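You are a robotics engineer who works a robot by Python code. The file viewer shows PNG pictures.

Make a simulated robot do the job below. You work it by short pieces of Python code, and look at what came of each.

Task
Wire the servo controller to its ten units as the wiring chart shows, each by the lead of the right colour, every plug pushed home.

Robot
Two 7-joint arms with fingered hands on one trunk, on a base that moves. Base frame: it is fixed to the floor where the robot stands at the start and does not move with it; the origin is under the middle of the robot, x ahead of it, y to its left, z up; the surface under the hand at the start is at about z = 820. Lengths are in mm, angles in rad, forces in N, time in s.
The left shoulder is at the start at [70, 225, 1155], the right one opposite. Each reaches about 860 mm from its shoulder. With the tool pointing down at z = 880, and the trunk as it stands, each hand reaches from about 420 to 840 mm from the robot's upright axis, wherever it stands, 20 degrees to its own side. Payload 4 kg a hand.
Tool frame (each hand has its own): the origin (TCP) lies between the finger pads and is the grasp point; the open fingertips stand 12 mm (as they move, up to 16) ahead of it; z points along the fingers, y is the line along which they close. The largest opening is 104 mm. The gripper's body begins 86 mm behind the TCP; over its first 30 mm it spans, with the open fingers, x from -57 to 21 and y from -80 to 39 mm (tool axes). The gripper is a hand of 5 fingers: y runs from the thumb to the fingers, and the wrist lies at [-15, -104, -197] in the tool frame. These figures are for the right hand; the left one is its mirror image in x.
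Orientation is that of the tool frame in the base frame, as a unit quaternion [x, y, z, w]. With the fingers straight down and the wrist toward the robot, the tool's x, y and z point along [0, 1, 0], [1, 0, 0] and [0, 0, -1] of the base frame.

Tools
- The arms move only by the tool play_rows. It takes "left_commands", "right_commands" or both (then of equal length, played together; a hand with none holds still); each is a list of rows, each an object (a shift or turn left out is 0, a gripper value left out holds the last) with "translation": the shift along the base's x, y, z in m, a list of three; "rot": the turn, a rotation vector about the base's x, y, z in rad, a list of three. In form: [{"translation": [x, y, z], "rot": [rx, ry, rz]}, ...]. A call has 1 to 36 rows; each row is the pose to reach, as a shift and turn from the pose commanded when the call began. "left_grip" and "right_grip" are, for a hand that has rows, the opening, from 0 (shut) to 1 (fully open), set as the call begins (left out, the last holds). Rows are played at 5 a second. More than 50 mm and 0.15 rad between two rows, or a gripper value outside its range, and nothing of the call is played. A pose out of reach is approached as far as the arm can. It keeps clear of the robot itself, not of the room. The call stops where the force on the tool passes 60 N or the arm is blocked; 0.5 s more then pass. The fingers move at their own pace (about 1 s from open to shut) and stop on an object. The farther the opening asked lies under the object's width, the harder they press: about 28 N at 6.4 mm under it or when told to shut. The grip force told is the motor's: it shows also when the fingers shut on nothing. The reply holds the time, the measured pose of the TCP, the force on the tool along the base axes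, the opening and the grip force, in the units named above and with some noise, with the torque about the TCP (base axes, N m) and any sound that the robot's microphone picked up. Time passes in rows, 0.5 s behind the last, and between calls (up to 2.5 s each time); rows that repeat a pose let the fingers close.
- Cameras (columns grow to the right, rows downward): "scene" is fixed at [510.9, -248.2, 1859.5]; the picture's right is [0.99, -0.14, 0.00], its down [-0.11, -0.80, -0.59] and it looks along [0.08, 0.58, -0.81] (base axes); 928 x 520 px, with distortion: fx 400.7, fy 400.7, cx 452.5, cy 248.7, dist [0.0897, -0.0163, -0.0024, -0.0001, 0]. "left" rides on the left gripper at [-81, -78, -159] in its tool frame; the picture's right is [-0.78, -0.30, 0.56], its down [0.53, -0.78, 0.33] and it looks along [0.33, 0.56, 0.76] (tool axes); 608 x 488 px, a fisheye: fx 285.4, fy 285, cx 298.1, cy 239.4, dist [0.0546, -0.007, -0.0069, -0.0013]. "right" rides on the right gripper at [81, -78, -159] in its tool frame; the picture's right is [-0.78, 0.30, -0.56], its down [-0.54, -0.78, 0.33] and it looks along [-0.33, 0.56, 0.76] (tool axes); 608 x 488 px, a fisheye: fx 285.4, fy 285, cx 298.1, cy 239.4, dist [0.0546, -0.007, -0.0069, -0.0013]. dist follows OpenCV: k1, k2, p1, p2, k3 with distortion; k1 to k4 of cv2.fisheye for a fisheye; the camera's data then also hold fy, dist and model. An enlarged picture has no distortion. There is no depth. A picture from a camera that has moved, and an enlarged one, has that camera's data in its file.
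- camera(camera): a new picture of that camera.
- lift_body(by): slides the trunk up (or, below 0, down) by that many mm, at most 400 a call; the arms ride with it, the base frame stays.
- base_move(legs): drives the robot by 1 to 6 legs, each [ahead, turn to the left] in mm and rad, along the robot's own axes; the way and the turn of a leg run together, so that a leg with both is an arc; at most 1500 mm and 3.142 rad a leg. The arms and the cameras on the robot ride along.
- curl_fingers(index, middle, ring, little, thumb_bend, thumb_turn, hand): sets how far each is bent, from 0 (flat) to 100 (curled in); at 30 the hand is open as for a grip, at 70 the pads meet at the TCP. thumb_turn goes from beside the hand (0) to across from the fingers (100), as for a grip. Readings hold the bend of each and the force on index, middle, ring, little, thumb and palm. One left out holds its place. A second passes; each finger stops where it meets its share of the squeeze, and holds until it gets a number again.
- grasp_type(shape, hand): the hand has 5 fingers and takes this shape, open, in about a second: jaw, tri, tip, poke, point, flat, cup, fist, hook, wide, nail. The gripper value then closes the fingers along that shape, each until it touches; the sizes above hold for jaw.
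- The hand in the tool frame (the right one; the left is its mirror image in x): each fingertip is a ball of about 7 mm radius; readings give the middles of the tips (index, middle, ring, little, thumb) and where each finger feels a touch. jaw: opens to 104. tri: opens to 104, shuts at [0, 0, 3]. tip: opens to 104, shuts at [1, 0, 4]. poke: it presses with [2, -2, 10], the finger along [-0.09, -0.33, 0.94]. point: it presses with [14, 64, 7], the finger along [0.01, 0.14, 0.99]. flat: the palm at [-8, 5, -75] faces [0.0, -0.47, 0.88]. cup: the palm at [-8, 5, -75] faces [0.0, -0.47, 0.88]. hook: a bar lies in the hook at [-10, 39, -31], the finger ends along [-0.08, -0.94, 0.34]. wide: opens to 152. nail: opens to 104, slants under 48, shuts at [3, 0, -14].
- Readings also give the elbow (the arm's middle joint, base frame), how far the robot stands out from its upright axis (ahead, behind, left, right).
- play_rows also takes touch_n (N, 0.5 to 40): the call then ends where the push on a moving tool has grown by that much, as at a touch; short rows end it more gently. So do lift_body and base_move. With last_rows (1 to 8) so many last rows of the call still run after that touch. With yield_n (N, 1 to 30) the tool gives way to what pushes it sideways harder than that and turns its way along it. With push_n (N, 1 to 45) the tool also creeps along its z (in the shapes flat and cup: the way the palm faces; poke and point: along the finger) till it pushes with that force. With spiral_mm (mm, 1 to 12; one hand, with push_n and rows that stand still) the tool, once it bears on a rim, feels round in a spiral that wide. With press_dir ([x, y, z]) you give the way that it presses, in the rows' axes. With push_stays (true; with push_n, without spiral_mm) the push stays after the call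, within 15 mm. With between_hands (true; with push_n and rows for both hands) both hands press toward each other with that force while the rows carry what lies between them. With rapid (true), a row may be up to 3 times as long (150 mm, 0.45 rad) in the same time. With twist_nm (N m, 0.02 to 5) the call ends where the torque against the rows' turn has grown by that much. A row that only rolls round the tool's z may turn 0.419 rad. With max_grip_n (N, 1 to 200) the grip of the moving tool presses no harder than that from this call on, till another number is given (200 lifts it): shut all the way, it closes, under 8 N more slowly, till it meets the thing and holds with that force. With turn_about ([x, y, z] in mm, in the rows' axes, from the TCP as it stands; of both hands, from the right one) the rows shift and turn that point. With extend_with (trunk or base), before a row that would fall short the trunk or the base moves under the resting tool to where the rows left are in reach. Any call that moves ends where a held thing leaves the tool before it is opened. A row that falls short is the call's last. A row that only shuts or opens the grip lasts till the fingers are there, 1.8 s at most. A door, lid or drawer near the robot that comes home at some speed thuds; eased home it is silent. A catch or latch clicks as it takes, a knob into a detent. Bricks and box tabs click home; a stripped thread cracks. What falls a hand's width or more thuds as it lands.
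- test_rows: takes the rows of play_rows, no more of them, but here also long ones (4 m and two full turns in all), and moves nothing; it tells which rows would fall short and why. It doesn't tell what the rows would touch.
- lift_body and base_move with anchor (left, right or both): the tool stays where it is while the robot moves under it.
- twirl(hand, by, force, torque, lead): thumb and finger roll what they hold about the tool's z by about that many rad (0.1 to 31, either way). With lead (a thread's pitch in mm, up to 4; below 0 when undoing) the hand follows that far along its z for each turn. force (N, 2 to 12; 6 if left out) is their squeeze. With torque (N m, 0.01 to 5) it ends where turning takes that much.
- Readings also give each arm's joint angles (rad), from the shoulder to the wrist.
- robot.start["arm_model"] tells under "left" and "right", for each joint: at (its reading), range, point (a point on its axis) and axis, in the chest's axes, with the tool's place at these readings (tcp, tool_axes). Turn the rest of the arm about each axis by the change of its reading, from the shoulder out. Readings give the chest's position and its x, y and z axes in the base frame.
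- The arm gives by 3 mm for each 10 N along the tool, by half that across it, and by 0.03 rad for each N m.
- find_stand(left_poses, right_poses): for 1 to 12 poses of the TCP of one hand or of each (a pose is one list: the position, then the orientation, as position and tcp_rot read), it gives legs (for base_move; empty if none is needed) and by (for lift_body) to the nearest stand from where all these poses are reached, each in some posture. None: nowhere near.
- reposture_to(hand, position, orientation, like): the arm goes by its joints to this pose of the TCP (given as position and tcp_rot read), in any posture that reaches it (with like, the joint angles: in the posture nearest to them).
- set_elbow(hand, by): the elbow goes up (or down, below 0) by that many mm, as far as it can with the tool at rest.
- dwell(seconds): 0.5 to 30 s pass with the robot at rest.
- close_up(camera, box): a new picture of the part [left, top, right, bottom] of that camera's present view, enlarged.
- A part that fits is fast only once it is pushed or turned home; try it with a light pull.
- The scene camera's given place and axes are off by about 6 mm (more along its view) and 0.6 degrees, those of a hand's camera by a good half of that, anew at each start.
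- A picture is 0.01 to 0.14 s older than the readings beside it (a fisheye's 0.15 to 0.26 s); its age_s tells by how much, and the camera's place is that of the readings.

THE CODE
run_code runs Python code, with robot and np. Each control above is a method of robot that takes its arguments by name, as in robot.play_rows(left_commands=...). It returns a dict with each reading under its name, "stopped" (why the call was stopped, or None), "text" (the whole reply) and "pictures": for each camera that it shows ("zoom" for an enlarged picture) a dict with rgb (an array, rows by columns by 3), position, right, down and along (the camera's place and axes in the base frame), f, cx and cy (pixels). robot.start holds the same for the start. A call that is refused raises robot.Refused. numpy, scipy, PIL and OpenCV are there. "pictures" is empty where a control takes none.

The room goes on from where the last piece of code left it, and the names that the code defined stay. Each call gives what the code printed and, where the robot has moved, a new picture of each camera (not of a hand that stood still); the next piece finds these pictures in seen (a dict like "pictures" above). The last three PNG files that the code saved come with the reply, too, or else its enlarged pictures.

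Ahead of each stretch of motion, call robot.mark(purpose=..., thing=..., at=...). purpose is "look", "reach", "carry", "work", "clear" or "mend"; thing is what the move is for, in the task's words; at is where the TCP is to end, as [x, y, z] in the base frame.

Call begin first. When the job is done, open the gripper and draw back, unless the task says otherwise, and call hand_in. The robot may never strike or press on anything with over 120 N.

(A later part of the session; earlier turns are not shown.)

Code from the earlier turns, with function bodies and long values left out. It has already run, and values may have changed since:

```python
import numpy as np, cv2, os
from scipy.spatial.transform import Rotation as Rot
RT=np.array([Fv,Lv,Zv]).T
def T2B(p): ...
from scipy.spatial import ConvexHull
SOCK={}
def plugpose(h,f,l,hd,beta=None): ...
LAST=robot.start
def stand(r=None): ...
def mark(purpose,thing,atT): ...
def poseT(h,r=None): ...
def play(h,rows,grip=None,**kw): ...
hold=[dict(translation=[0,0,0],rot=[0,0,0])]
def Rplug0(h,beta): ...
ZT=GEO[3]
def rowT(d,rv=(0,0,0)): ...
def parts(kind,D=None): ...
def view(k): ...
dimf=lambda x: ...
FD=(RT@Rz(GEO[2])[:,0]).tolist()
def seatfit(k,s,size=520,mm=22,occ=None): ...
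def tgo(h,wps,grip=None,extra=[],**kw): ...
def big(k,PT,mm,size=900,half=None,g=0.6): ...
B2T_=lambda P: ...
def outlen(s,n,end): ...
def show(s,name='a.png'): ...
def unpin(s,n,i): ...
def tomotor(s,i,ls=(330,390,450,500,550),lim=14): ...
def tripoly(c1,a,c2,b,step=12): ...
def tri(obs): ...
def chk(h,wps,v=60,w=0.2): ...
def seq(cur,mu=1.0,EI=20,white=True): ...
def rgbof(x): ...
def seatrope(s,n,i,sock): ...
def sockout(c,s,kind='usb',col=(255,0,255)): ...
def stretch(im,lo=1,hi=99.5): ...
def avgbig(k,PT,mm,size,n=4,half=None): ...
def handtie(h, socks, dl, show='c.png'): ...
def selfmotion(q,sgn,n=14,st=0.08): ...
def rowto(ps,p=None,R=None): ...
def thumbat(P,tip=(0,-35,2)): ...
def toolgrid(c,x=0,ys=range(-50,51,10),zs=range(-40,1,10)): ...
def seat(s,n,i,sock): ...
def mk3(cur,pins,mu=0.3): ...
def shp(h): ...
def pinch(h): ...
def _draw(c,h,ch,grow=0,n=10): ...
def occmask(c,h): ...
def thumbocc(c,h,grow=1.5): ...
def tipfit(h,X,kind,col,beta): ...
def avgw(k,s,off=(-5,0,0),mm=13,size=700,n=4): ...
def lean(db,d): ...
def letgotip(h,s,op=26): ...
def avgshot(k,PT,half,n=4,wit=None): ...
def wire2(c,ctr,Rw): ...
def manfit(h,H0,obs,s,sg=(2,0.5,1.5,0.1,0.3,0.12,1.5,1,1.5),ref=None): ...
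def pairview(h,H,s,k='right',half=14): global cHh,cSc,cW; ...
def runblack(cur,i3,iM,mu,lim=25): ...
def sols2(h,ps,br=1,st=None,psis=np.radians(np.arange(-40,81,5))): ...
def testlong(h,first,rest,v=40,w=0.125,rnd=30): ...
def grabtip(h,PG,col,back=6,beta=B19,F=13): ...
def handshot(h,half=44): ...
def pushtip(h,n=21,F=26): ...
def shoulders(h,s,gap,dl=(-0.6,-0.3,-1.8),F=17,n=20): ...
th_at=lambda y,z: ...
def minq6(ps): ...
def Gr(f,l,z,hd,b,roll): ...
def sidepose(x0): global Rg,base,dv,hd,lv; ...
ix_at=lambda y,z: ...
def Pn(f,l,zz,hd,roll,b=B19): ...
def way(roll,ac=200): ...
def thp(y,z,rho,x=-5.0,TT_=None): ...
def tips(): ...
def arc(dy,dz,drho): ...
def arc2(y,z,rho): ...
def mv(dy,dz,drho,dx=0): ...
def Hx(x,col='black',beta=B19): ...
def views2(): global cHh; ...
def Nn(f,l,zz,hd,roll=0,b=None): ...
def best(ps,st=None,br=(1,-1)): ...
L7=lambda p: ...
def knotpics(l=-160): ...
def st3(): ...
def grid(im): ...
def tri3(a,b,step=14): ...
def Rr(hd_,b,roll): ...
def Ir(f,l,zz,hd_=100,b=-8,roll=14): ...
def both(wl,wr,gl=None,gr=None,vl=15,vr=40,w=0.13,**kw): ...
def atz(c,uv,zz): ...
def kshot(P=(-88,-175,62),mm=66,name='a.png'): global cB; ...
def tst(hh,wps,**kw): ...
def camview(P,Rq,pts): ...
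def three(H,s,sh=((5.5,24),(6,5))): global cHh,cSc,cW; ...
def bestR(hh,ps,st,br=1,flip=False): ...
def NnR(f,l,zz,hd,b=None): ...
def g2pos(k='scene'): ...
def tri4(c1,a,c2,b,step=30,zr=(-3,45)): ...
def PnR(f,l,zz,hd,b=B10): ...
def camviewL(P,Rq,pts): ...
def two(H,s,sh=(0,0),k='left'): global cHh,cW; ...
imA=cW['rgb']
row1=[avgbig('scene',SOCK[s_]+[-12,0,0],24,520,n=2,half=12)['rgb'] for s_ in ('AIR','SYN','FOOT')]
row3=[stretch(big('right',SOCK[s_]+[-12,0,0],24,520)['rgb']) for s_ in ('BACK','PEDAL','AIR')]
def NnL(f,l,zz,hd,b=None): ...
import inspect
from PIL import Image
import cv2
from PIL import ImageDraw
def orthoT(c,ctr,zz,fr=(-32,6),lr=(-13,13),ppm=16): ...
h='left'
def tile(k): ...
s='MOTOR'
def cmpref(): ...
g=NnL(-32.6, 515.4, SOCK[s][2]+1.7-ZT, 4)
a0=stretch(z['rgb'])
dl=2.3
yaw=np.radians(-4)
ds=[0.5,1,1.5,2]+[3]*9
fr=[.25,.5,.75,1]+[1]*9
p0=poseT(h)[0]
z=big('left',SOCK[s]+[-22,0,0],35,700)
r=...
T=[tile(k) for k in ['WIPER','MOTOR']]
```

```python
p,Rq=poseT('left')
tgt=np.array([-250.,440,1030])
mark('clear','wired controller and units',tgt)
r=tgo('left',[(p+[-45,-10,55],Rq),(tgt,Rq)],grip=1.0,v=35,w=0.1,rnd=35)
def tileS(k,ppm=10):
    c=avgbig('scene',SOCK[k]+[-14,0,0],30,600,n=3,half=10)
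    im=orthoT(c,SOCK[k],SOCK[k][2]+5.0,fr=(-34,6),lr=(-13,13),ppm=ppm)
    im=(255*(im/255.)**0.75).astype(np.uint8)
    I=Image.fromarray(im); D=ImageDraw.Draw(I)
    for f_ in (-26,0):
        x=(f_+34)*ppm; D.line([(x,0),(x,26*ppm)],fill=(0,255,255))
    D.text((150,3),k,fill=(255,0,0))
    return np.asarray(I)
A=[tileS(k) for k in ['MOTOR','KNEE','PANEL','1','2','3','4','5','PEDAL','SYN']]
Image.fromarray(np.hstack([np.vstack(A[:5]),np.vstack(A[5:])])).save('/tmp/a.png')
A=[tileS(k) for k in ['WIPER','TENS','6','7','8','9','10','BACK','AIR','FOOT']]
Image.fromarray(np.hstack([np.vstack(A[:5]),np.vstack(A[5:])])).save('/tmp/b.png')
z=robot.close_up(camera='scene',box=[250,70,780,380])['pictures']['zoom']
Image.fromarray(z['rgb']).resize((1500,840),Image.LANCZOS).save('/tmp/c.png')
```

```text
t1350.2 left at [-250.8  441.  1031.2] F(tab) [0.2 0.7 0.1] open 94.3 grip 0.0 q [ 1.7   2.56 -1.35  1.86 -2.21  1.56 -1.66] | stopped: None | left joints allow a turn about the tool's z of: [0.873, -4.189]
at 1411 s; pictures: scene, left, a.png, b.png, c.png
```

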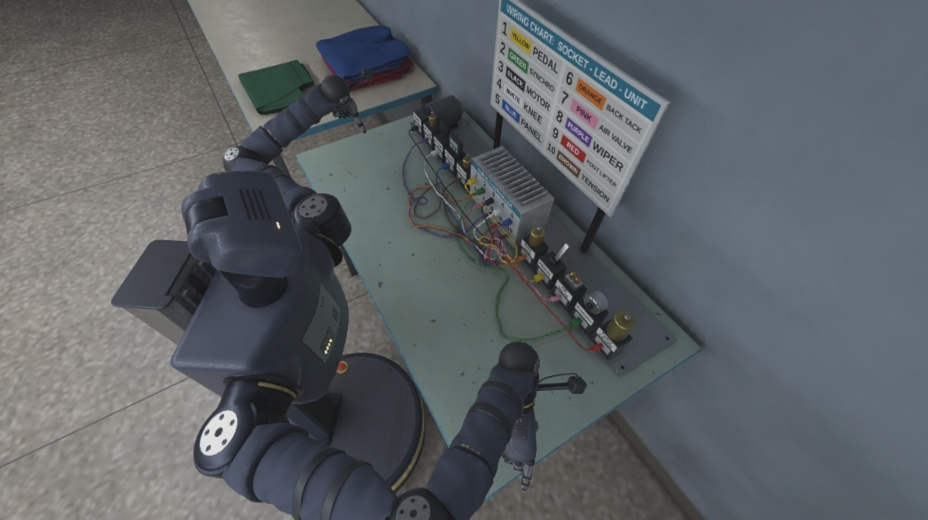

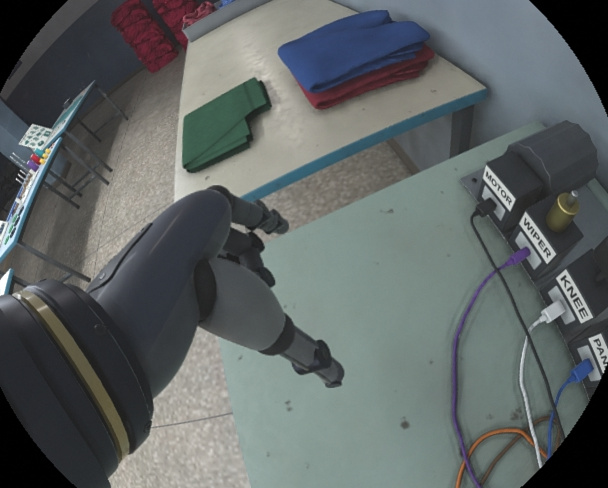

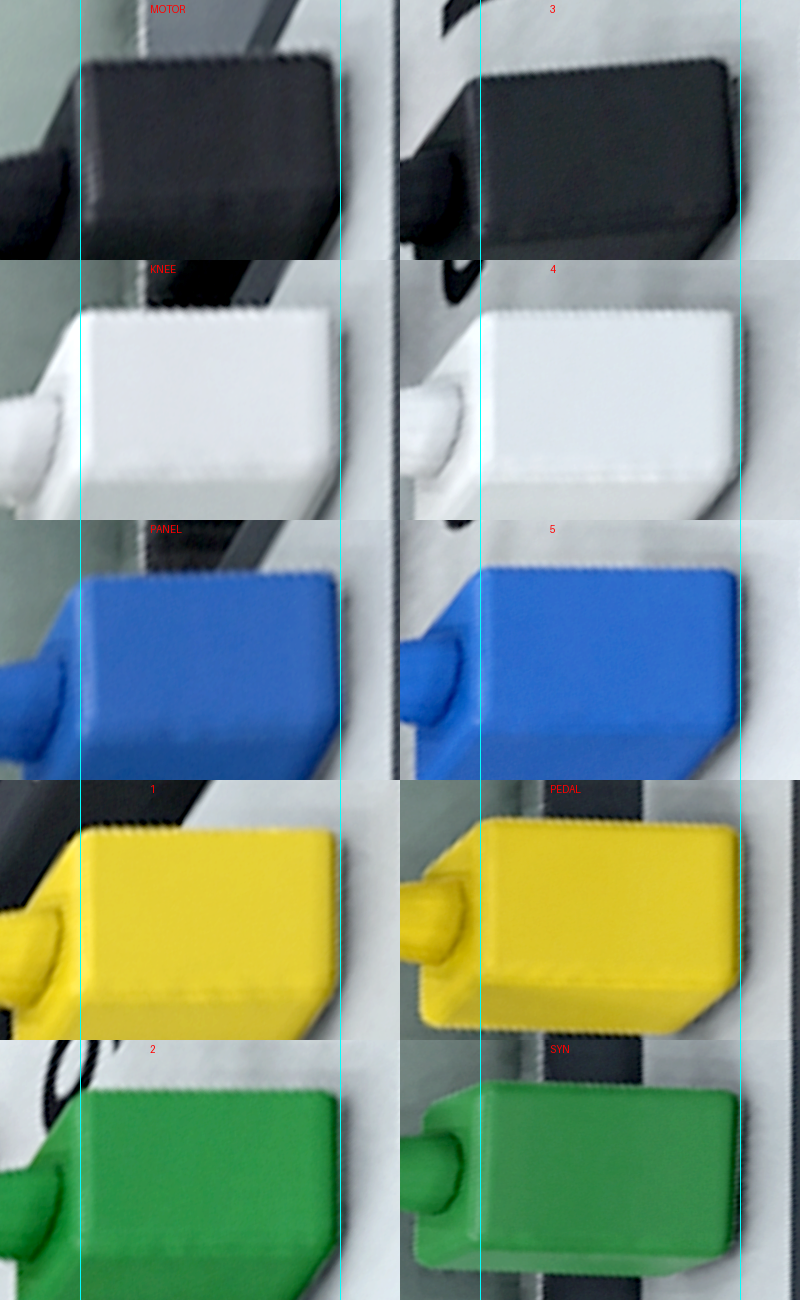

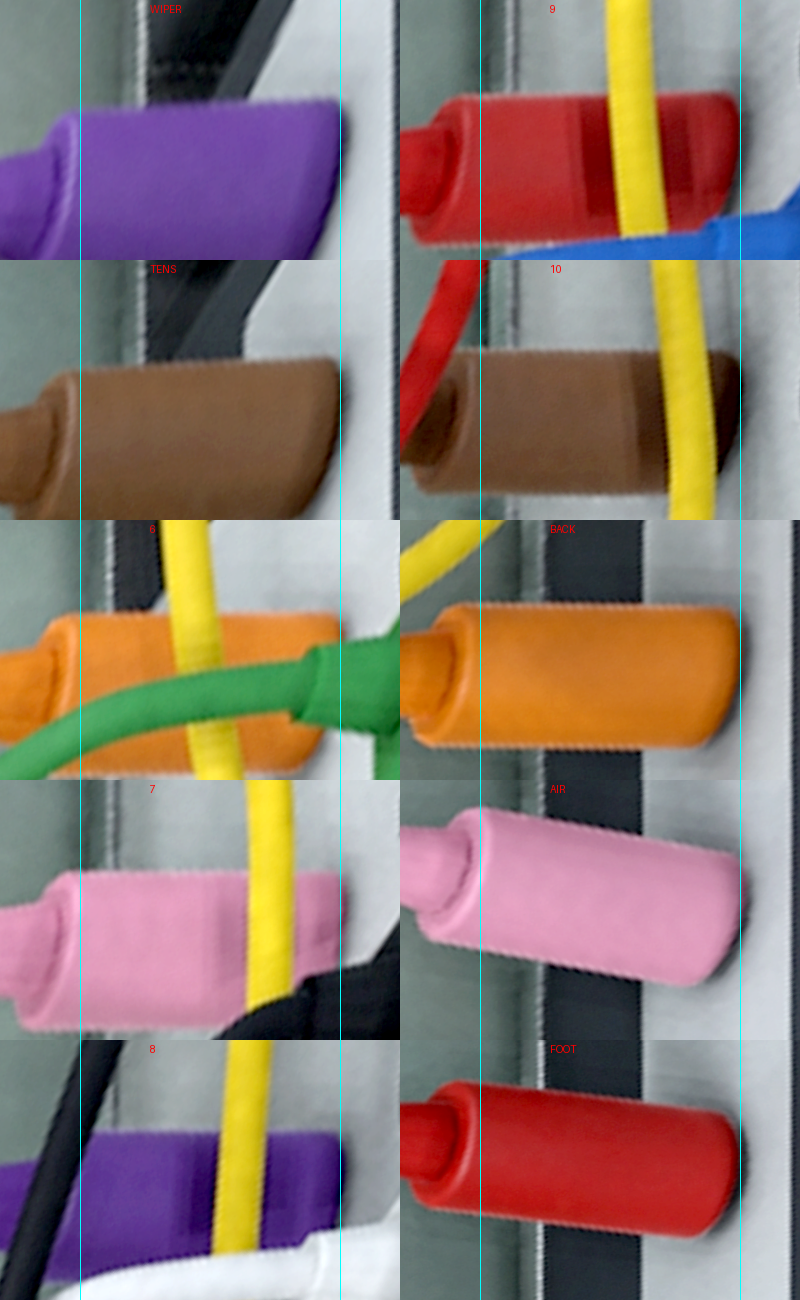

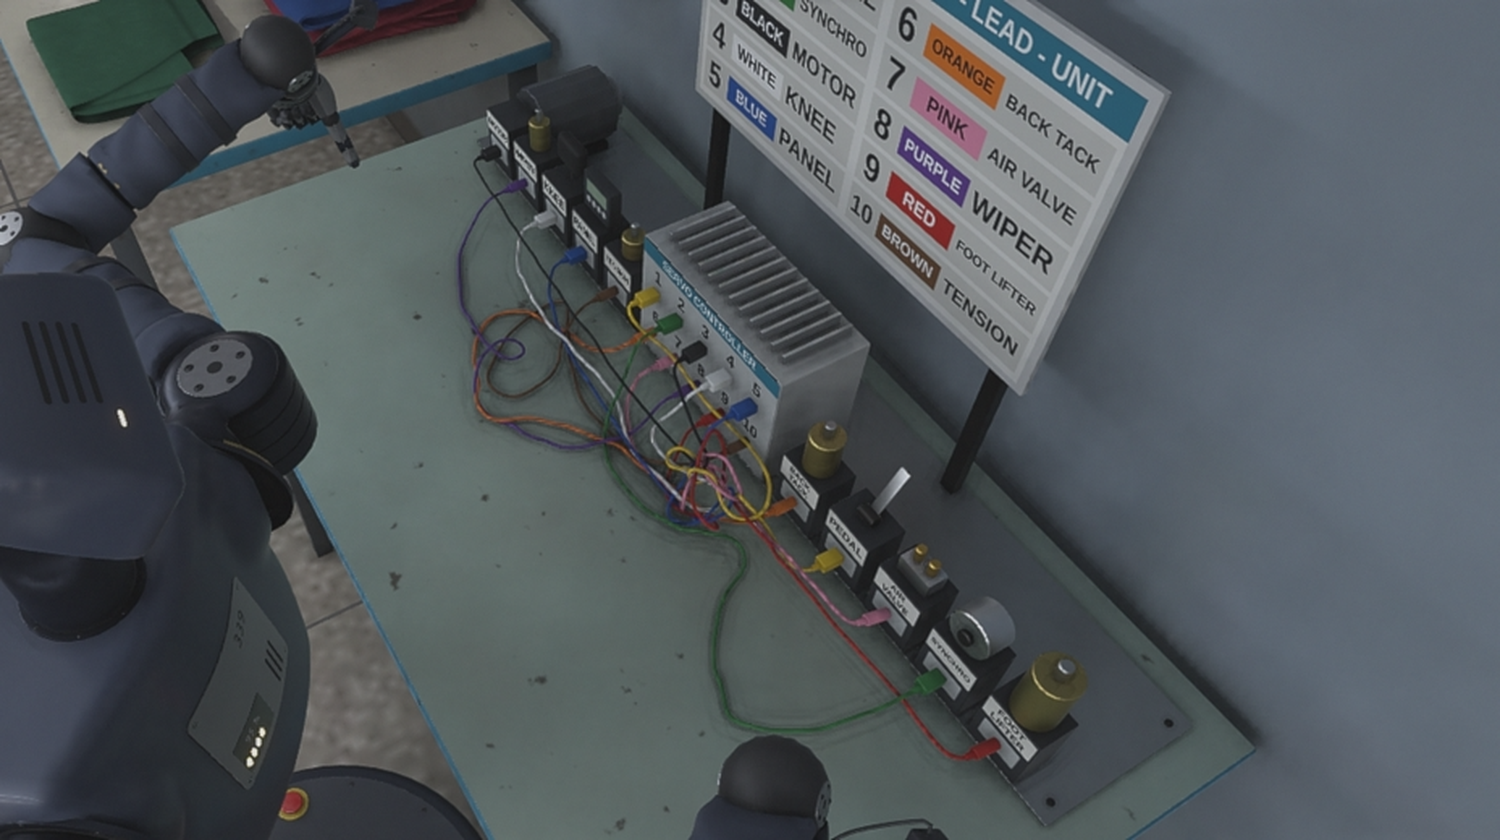

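```python
r=robot.camera(camera='right'); 
Image.fromarray(r['pictures']['right']['rgb']).save('/tmp/c.png')
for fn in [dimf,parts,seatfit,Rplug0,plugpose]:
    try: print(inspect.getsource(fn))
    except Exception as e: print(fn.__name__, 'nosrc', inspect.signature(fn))
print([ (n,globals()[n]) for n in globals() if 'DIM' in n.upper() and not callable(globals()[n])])
print(poseT('right'), B2T_(np.array(view('scene')['position'])))
try:
    cR={k:avgbig('right',SOCK[k]+[-14,0,0],28,500,n=3,half=10) for k in ['AIR','FOOT','BACK']}
    Image.fromarray(np.hstack([cR[k]['rgb'] for k in cR])).save('/tmp/a.png')
except Exception as e: print(e)
```

```text
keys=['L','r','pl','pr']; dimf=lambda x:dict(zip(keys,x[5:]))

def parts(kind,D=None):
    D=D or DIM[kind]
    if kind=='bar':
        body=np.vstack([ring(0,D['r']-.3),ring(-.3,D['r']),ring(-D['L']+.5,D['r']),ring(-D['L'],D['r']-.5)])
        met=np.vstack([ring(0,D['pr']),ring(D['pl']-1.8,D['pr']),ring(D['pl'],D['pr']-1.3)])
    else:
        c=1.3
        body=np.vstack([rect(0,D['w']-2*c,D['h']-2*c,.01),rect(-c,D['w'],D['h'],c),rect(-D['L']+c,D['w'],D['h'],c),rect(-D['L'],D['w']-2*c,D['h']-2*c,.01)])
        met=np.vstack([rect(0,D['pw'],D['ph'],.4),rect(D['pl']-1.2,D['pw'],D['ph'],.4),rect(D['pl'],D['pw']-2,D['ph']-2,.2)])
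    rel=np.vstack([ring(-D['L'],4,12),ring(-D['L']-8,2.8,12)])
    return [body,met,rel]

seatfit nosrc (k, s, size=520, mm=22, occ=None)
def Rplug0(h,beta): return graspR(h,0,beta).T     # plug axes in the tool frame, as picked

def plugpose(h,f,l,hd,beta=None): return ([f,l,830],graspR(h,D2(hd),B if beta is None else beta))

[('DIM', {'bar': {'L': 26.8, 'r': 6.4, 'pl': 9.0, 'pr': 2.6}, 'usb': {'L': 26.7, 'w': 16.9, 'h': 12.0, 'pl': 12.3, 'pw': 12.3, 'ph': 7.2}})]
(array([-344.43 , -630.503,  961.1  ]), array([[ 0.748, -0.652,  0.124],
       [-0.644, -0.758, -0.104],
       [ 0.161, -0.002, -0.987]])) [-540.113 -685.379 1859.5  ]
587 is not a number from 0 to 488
at 1414 s; pictures: c.png
```

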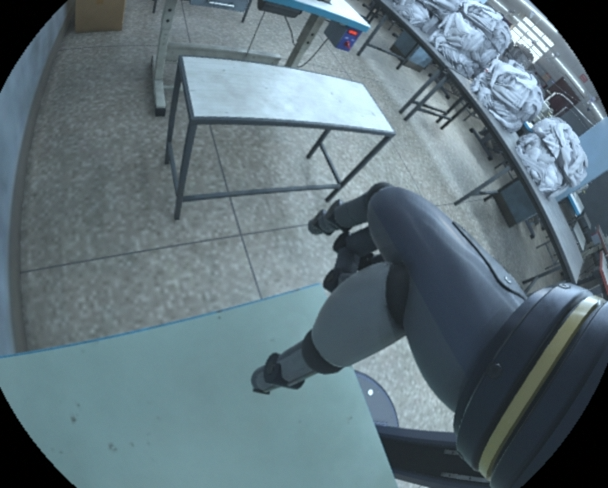

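```python
from scipy.optimize import least_squares
from scipy import ndimage as ndi
O_=np.array(T2B(np.zeros(3)))
def pj(c,P):
    d=P@RT.T+O_-np.array(c['position']); w=d@np.array(c['along'])
    return np.stack([c['cx']+c['f']*(d@np.array(c['right']))/w, c['cy']+c['f']*(d@np.array(c['down']))/w],-1)
th=np.linspace(0,2*np.pi,72,endpoint=False)
def rg(x,r): return np.stack([np.full_like(th,x),r*np.cos(th),r*np.sin(th)],-1)
def model(k,x,off,D=(26.8,6.4)):
    gap,yaw,pit=x; L,r=D
    body=np.vstack([rg(0,r-.4),rg(-.4,r),rg(-L+.5,r),rg(-L,r-.5)]); rel=np.vstack([rg(-L,4),rg(-L-8,2.8)])
    Rm=Rot.from_euler('zy',[yaw,pit],degrees=True).as_matrix()
    piv=np.array([4.0,0,0])
    f=lambda P:(P-piv)@Rm.T+piv+SOCK[k]+off+[-gap,0,0]
    return f(body),f(rel)
def sd(poly,pts):
    H=ConvexHull(poly); return (pts@H.equations[:,:2].T+H.equations[:,2]).max(1)
CB={k:avgbig('scene',SOCK[k]+[-14,0,0],28,700,n=5,half=10) for k in ['BACK','AIR','FOOT']}
def mask(k):
    im=CB[k]['rgb'].astype(float); im=ndi.gaussian_filter(im,(1.5,1.5,0)); R_,G_,B_=im[...,0],im[...,1],im[...,2]
    v=(R_-G_); 
    ctr=pj(CB[k],(SOCK[k]+[-13,0,0])[None])[0].round().astype(int)
    ref=np.median(v[ctr[1]-15:ctr[1]+15,ctr[0]-15:ctr[0]+15]); m=v>0.45*ref
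    lab,_=ndi.label(m); return ndi.binary_fill_holes(lab==lab[ctr[1],ctr[0]])
PT_={}
for k in CB:
    m=mask(k); cs,_=cv2.findContours(m.astype(np.uint8),cv2.RETR_EXTERNAL,cv2.CHAIN_APPROX_NONE); p_=max(cs,key=len)[:,0,:].astype(float)
    a=pj(CB[k],np.array([SOCK[k],SOCK[k]+[-30,0,0]])); u=(a[1]-a[0]); t=(p_-a[0])@u/(u@u)
    PT_[k]=p_[(t<0.98)][::3]
def res(k,x,off,D,dil):
    b,r_=model(k,x,off,D); return np.minimum(sd(pj(CB[k],b),PT_[k]),sd(pj(CB[k],r_),PT_[k]))/12.5-dil
def allres(v):
    off=np.array([v[0],v[1],0]); D=(26.8,6.4)
    return np.r_[res('BACK',[0.1,v[2],v[3]],off,D,v[10]),res('AIR',v[4:7],off,D,v[11]),res('FOOT',v[7:10],off,D,v[12]),v[3]*1.0]
sol=least_squares(allres,np.array([0,0,0,0,0.3,-8,2,0.3,-5,0,0,0,0.]),loss='soft_l1',f_scale=0.15); v=sol.x
print('off',v[:2].round(2),'BACK yaw,pit',v[2:4].round(1),'AIR gap,yaw,pit',v[4:7].round(2),'FOOT',v[7:10].round(2),'dil',v[10:].round(2),'rms',np.sqrt(np.mean(sol.fun**2)).round(3))
ims=[]
for k,x in (('BACK',[.1,v[2],v[3]]),('AIR',v[4:7]),('FOOT',v[7:10])):
    im=CB[k]['rgb'].copy()
    for P in model(k,x,np.array([v[0],v[1],0])):
        q=pj(CB[k],P); cv2.polylines(im,[q[ConvexHull(q).vertices].round().astype(np.int32)],True,(0,255,255),1)
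    ims.append(im)
Image.fromarray(np.hstack(ims)).save('/tmp/a.png')
```

```text
off [-0.48 -0.27] BACK yaw,pit [-0.4 -0.1] AIR gap,yaw,pit [ 0.21 -9.88  2.59] FOOT [ 0.56 -7.    0.38] dil [ 0.03  0.01 -0.07] rms 0.065
at 1431 s; pictures: none, as the robot has not moved
```

View /tmp/a.png

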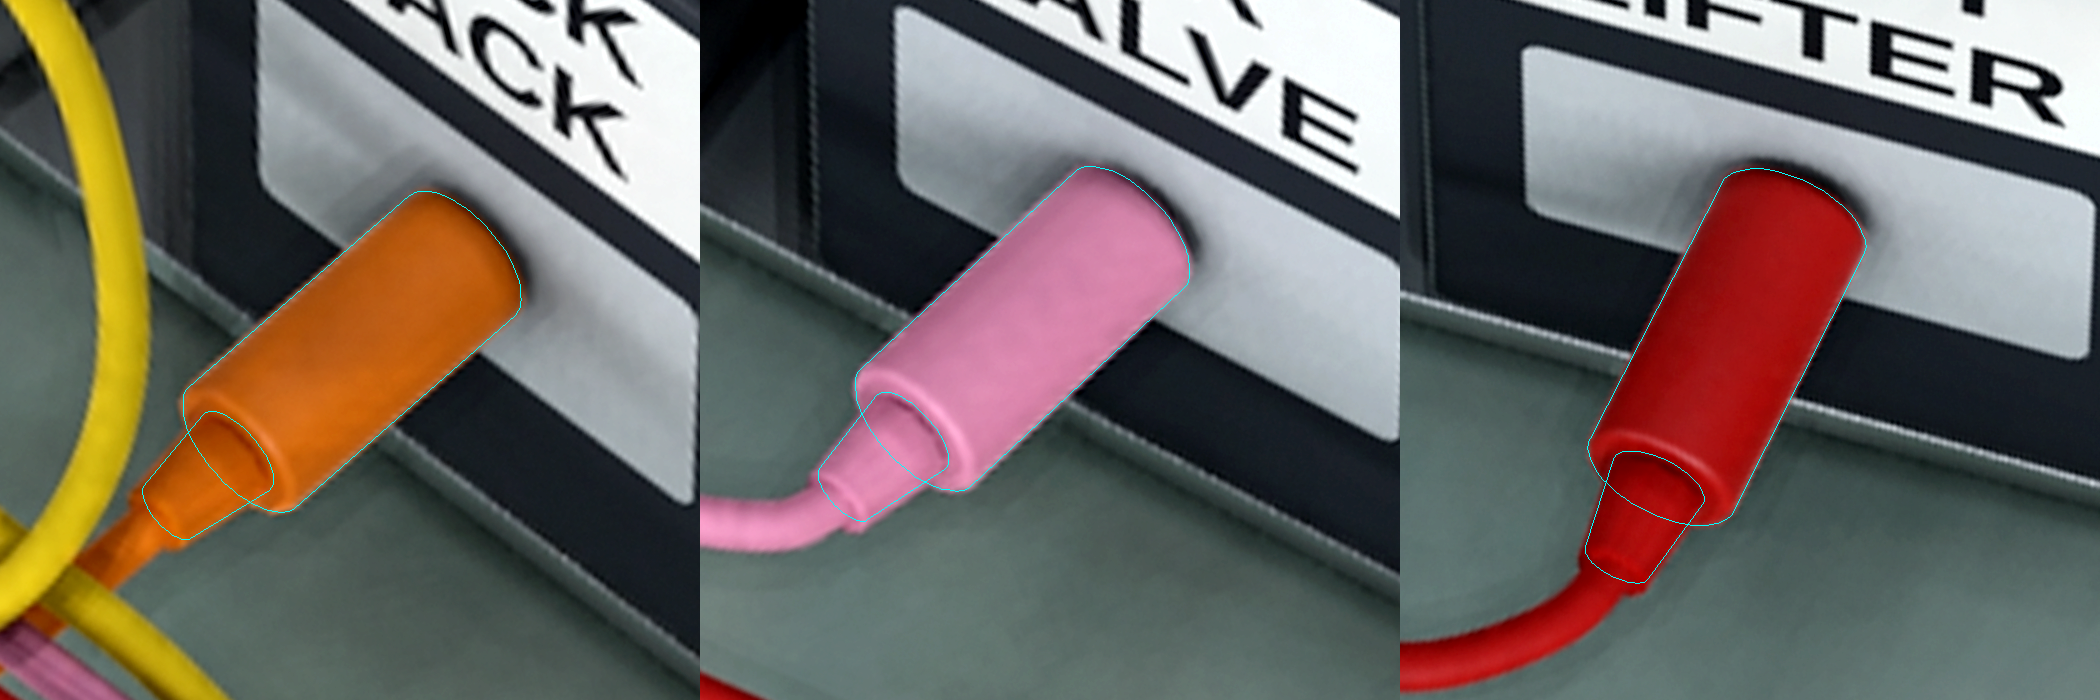

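```python
import linecache,re
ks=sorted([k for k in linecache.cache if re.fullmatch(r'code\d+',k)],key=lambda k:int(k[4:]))
print(len(ks),ks[-1])
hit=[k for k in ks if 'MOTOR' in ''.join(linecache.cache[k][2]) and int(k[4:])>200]
print(hit)
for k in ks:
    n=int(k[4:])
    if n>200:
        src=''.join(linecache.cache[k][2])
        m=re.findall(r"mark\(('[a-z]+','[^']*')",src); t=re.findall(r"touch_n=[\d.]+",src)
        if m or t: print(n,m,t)
```

```text
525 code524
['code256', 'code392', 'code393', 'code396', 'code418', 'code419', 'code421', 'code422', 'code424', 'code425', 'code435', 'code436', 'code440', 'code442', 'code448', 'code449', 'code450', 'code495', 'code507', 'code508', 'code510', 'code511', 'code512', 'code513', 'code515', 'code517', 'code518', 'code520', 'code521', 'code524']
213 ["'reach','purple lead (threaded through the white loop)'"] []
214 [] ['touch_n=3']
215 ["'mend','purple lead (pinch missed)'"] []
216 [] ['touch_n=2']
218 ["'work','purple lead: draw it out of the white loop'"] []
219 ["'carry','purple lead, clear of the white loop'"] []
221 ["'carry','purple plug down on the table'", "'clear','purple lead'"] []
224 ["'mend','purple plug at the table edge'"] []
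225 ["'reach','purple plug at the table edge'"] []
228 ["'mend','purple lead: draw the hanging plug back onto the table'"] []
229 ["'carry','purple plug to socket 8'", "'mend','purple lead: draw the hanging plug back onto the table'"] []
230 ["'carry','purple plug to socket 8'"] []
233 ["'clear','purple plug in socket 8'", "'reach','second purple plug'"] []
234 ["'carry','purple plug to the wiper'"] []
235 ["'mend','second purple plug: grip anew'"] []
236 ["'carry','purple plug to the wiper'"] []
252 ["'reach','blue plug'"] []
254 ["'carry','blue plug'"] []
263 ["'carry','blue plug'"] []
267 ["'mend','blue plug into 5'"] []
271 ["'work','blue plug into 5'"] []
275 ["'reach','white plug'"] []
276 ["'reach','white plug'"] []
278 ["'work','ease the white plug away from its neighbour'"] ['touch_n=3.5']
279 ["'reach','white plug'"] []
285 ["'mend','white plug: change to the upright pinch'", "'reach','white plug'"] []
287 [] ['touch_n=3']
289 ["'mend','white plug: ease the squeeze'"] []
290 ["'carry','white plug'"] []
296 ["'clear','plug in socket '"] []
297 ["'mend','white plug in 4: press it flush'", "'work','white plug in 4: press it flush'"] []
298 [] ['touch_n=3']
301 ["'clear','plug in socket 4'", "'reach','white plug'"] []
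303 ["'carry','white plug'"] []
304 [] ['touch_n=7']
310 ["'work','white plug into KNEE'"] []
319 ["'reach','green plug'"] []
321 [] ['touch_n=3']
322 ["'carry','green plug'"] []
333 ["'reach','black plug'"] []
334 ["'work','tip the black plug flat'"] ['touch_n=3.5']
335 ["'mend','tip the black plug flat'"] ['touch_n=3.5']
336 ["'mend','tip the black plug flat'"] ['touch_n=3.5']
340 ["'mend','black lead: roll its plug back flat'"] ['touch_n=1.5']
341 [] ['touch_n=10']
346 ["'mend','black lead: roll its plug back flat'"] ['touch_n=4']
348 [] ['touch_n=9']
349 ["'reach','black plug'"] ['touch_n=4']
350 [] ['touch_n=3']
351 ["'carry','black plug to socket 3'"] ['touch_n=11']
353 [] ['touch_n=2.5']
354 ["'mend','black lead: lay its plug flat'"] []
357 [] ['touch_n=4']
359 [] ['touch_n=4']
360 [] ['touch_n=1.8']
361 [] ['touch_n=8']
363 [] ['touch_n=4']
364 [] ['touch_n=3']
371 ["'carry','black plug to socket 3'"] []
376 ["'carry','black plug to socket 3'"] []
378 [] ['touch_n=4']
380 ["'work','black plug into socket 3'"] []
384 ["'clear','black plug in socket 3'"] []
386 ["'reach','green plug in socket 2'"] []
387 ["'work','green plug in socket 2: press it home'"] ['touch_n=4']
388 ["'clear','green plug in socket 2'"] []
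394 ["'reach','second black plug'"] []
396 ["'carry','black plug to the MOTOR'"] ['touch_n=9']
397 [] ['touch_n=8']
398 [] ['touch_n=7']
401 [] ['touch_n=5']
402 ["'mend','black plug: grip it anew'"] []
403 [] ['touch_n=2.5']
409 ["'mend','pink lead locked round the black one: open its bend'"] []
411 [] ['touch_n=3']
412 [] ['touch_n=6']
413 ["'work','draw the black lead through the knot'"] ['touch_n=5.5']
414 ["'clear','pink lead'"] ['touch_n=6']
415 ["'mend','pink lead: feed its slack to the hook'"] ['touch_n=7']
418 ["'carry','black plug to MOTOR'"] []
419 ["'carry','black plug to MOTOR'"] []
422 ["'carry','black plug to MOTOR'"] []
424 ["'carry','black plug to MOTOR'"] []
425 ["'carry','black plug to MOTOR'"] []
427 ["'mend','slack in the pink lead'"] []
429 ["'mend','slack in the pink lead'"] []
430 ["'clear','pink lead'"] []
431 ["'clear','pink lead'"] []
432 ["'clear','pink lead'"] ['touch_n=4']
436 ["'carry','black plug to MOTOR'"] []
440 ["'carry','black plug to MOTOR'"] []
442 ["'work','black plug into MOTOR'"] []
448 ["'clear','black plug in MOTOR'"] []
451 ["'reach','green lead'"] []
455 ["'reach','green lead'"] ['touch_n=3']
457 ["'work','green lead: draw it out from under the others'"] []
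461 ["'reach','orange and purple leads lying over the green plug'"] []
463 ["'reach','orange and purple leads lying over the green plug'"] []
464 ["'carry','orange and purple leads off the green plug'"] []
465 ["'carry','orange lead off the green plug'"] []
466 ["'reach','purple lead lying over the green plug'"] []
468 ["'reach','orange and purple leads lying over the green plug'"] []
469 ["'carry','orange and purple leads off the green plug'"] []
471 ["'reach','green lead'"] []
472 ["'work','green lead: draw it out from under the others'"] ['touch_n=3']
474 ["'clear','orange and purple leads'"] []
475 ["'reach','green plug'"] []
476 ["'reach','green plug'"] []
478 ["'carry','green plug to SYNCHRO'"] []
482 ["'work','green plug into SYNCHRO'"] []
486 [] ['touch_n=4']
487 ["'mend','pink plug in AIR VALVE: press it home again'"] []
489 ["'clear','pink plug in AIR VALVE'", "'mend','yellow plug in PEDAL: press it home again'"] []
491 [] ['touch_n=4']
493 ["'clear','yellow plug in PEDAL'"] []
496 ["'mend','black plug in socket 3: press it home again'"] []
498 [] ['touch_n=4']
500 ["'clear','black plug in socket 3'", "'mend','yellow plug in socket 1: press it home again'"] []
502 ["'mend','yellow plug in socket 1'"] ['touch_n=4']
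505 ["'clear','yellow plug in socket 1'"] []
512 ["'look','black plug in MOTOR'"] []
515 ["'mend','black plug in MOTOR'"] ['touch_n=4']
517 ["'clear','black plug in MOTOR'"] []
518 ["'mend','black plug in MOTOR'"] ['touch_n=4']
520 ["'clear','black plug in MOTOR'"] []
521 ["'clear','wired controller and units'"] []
at 1431 s; pictures: none, as the robot has not moved
```

```python
now=avgbig('scene',SOCK['AIR']+[-12,0,0],24,520,n=2,half=12)['rgb']
old=row1[0]; print(old.shape)
Image.fromarray(np.hstack([old,now,np.clip(128+1.5*(now.astype(int)-old),0,255).astype(np.uint8)])).save('/tmp/a.png')
Image.fromarray(np.hstack([np.asarray(imA), cv2.resize(row3[1],(700,700))])).save('/tmp/b.png')
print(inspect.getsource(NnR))
for hd in (-10,-20,0):
    g=NnR(-24,-354.6,39.5,hd); pre=NnR(-45,-365,90,hd)
    p,Rq=poseT('right')
    print(hd,tst('right',[pre,g],v=45,w=0.14))
print(LAST['right_joint angles'], stand())
```

```text
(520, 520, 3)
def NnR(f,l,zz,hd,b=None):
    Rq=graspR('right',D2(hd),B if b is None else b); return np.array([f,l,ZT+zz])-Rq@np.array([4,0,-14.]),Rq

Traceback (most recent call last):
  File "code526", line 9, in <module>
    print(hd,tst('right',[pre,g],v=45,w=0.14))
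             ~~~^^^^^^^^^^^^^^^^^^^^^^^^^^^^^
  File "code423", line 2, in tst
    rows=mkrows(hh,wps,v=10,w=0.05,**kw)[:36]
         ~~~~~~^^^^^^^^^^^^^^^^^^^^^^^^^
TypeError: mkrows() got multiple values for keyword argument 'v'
at 1434 s; pictures: a.png, b.png
```

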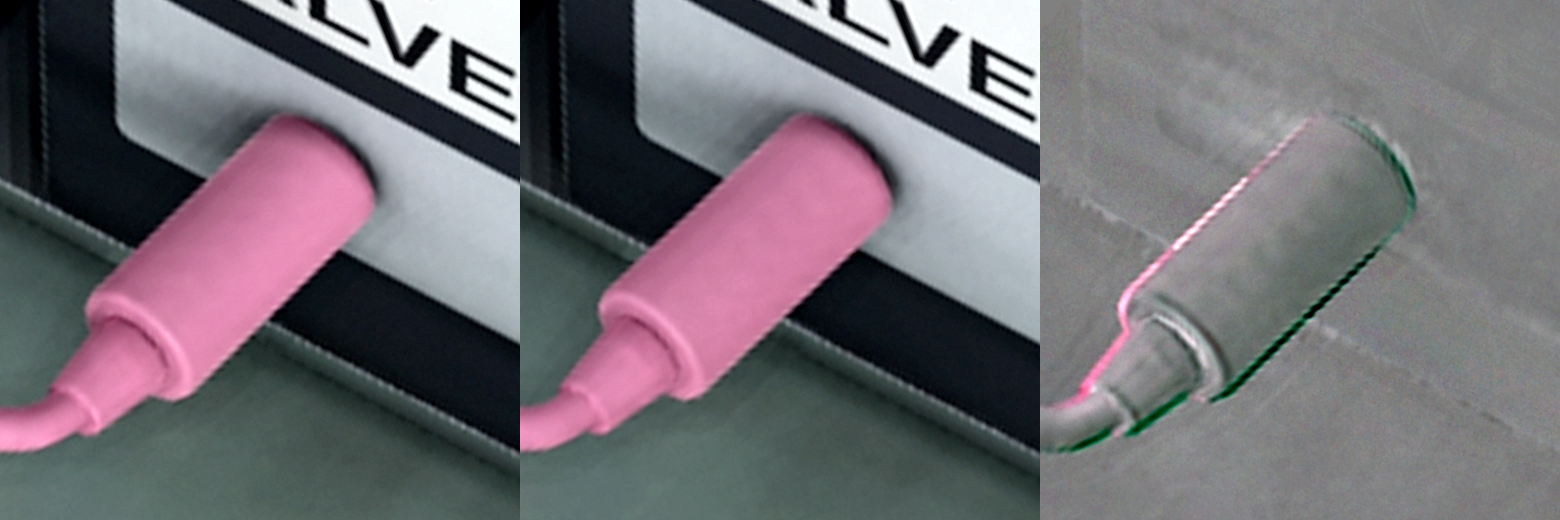

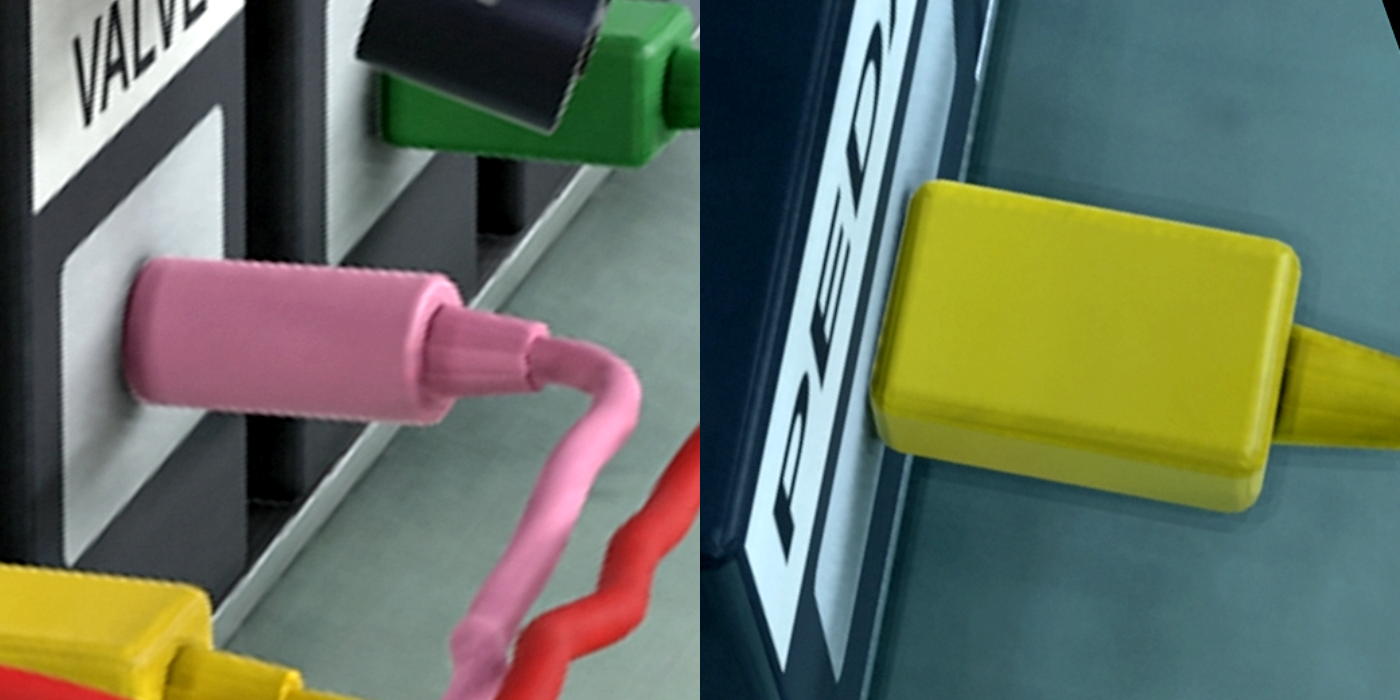

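```python
B_=[tileS(k) for k in ['MOTOR','3','AIR','FOOT']]
Image.fromarray(np.vstack([np.hstack(B_[:2]),np.hstack(B_[2:]),np.hstack([A[8],A[9]])])).save('/tmp/a.png')
print(LAST['left_opening'] if 'left_opening' in LAST else [ (k,LAST[k]) for k in LAST if 'open' in k])
print([ (k,LAST[k]) for k in LAST if 'open' in k or k.endswith('_force')], poseT('left')[0], poseT('right')[0])
```

```text
94.3
[('left_wrist_force', [-0.1, 0.7, 0.1]), ('left_opening', 94.3), ('left_grip_force', 0.0), ('right_wrist_force', [0.5, -0.4, 1.2]), ('right_opening', 98.5), ('right_grip_force', 0.1)] [-250.799  440.955 1031.2  ] [-343.785 -630.706  959.692]
at 1447 s; pictures: a.png
```

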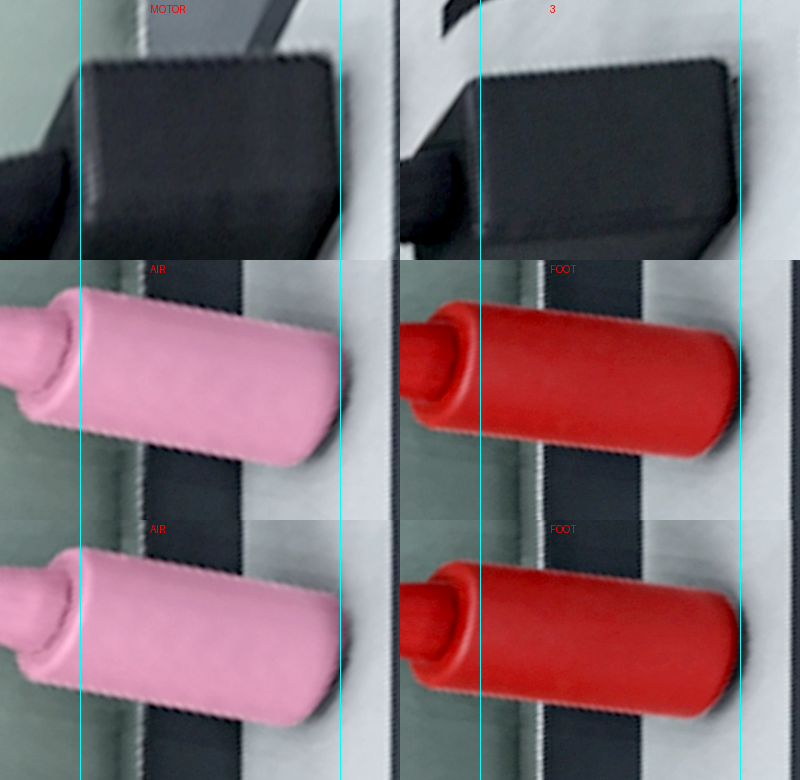

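Request:
hand_in()

```text
Handed in.
```

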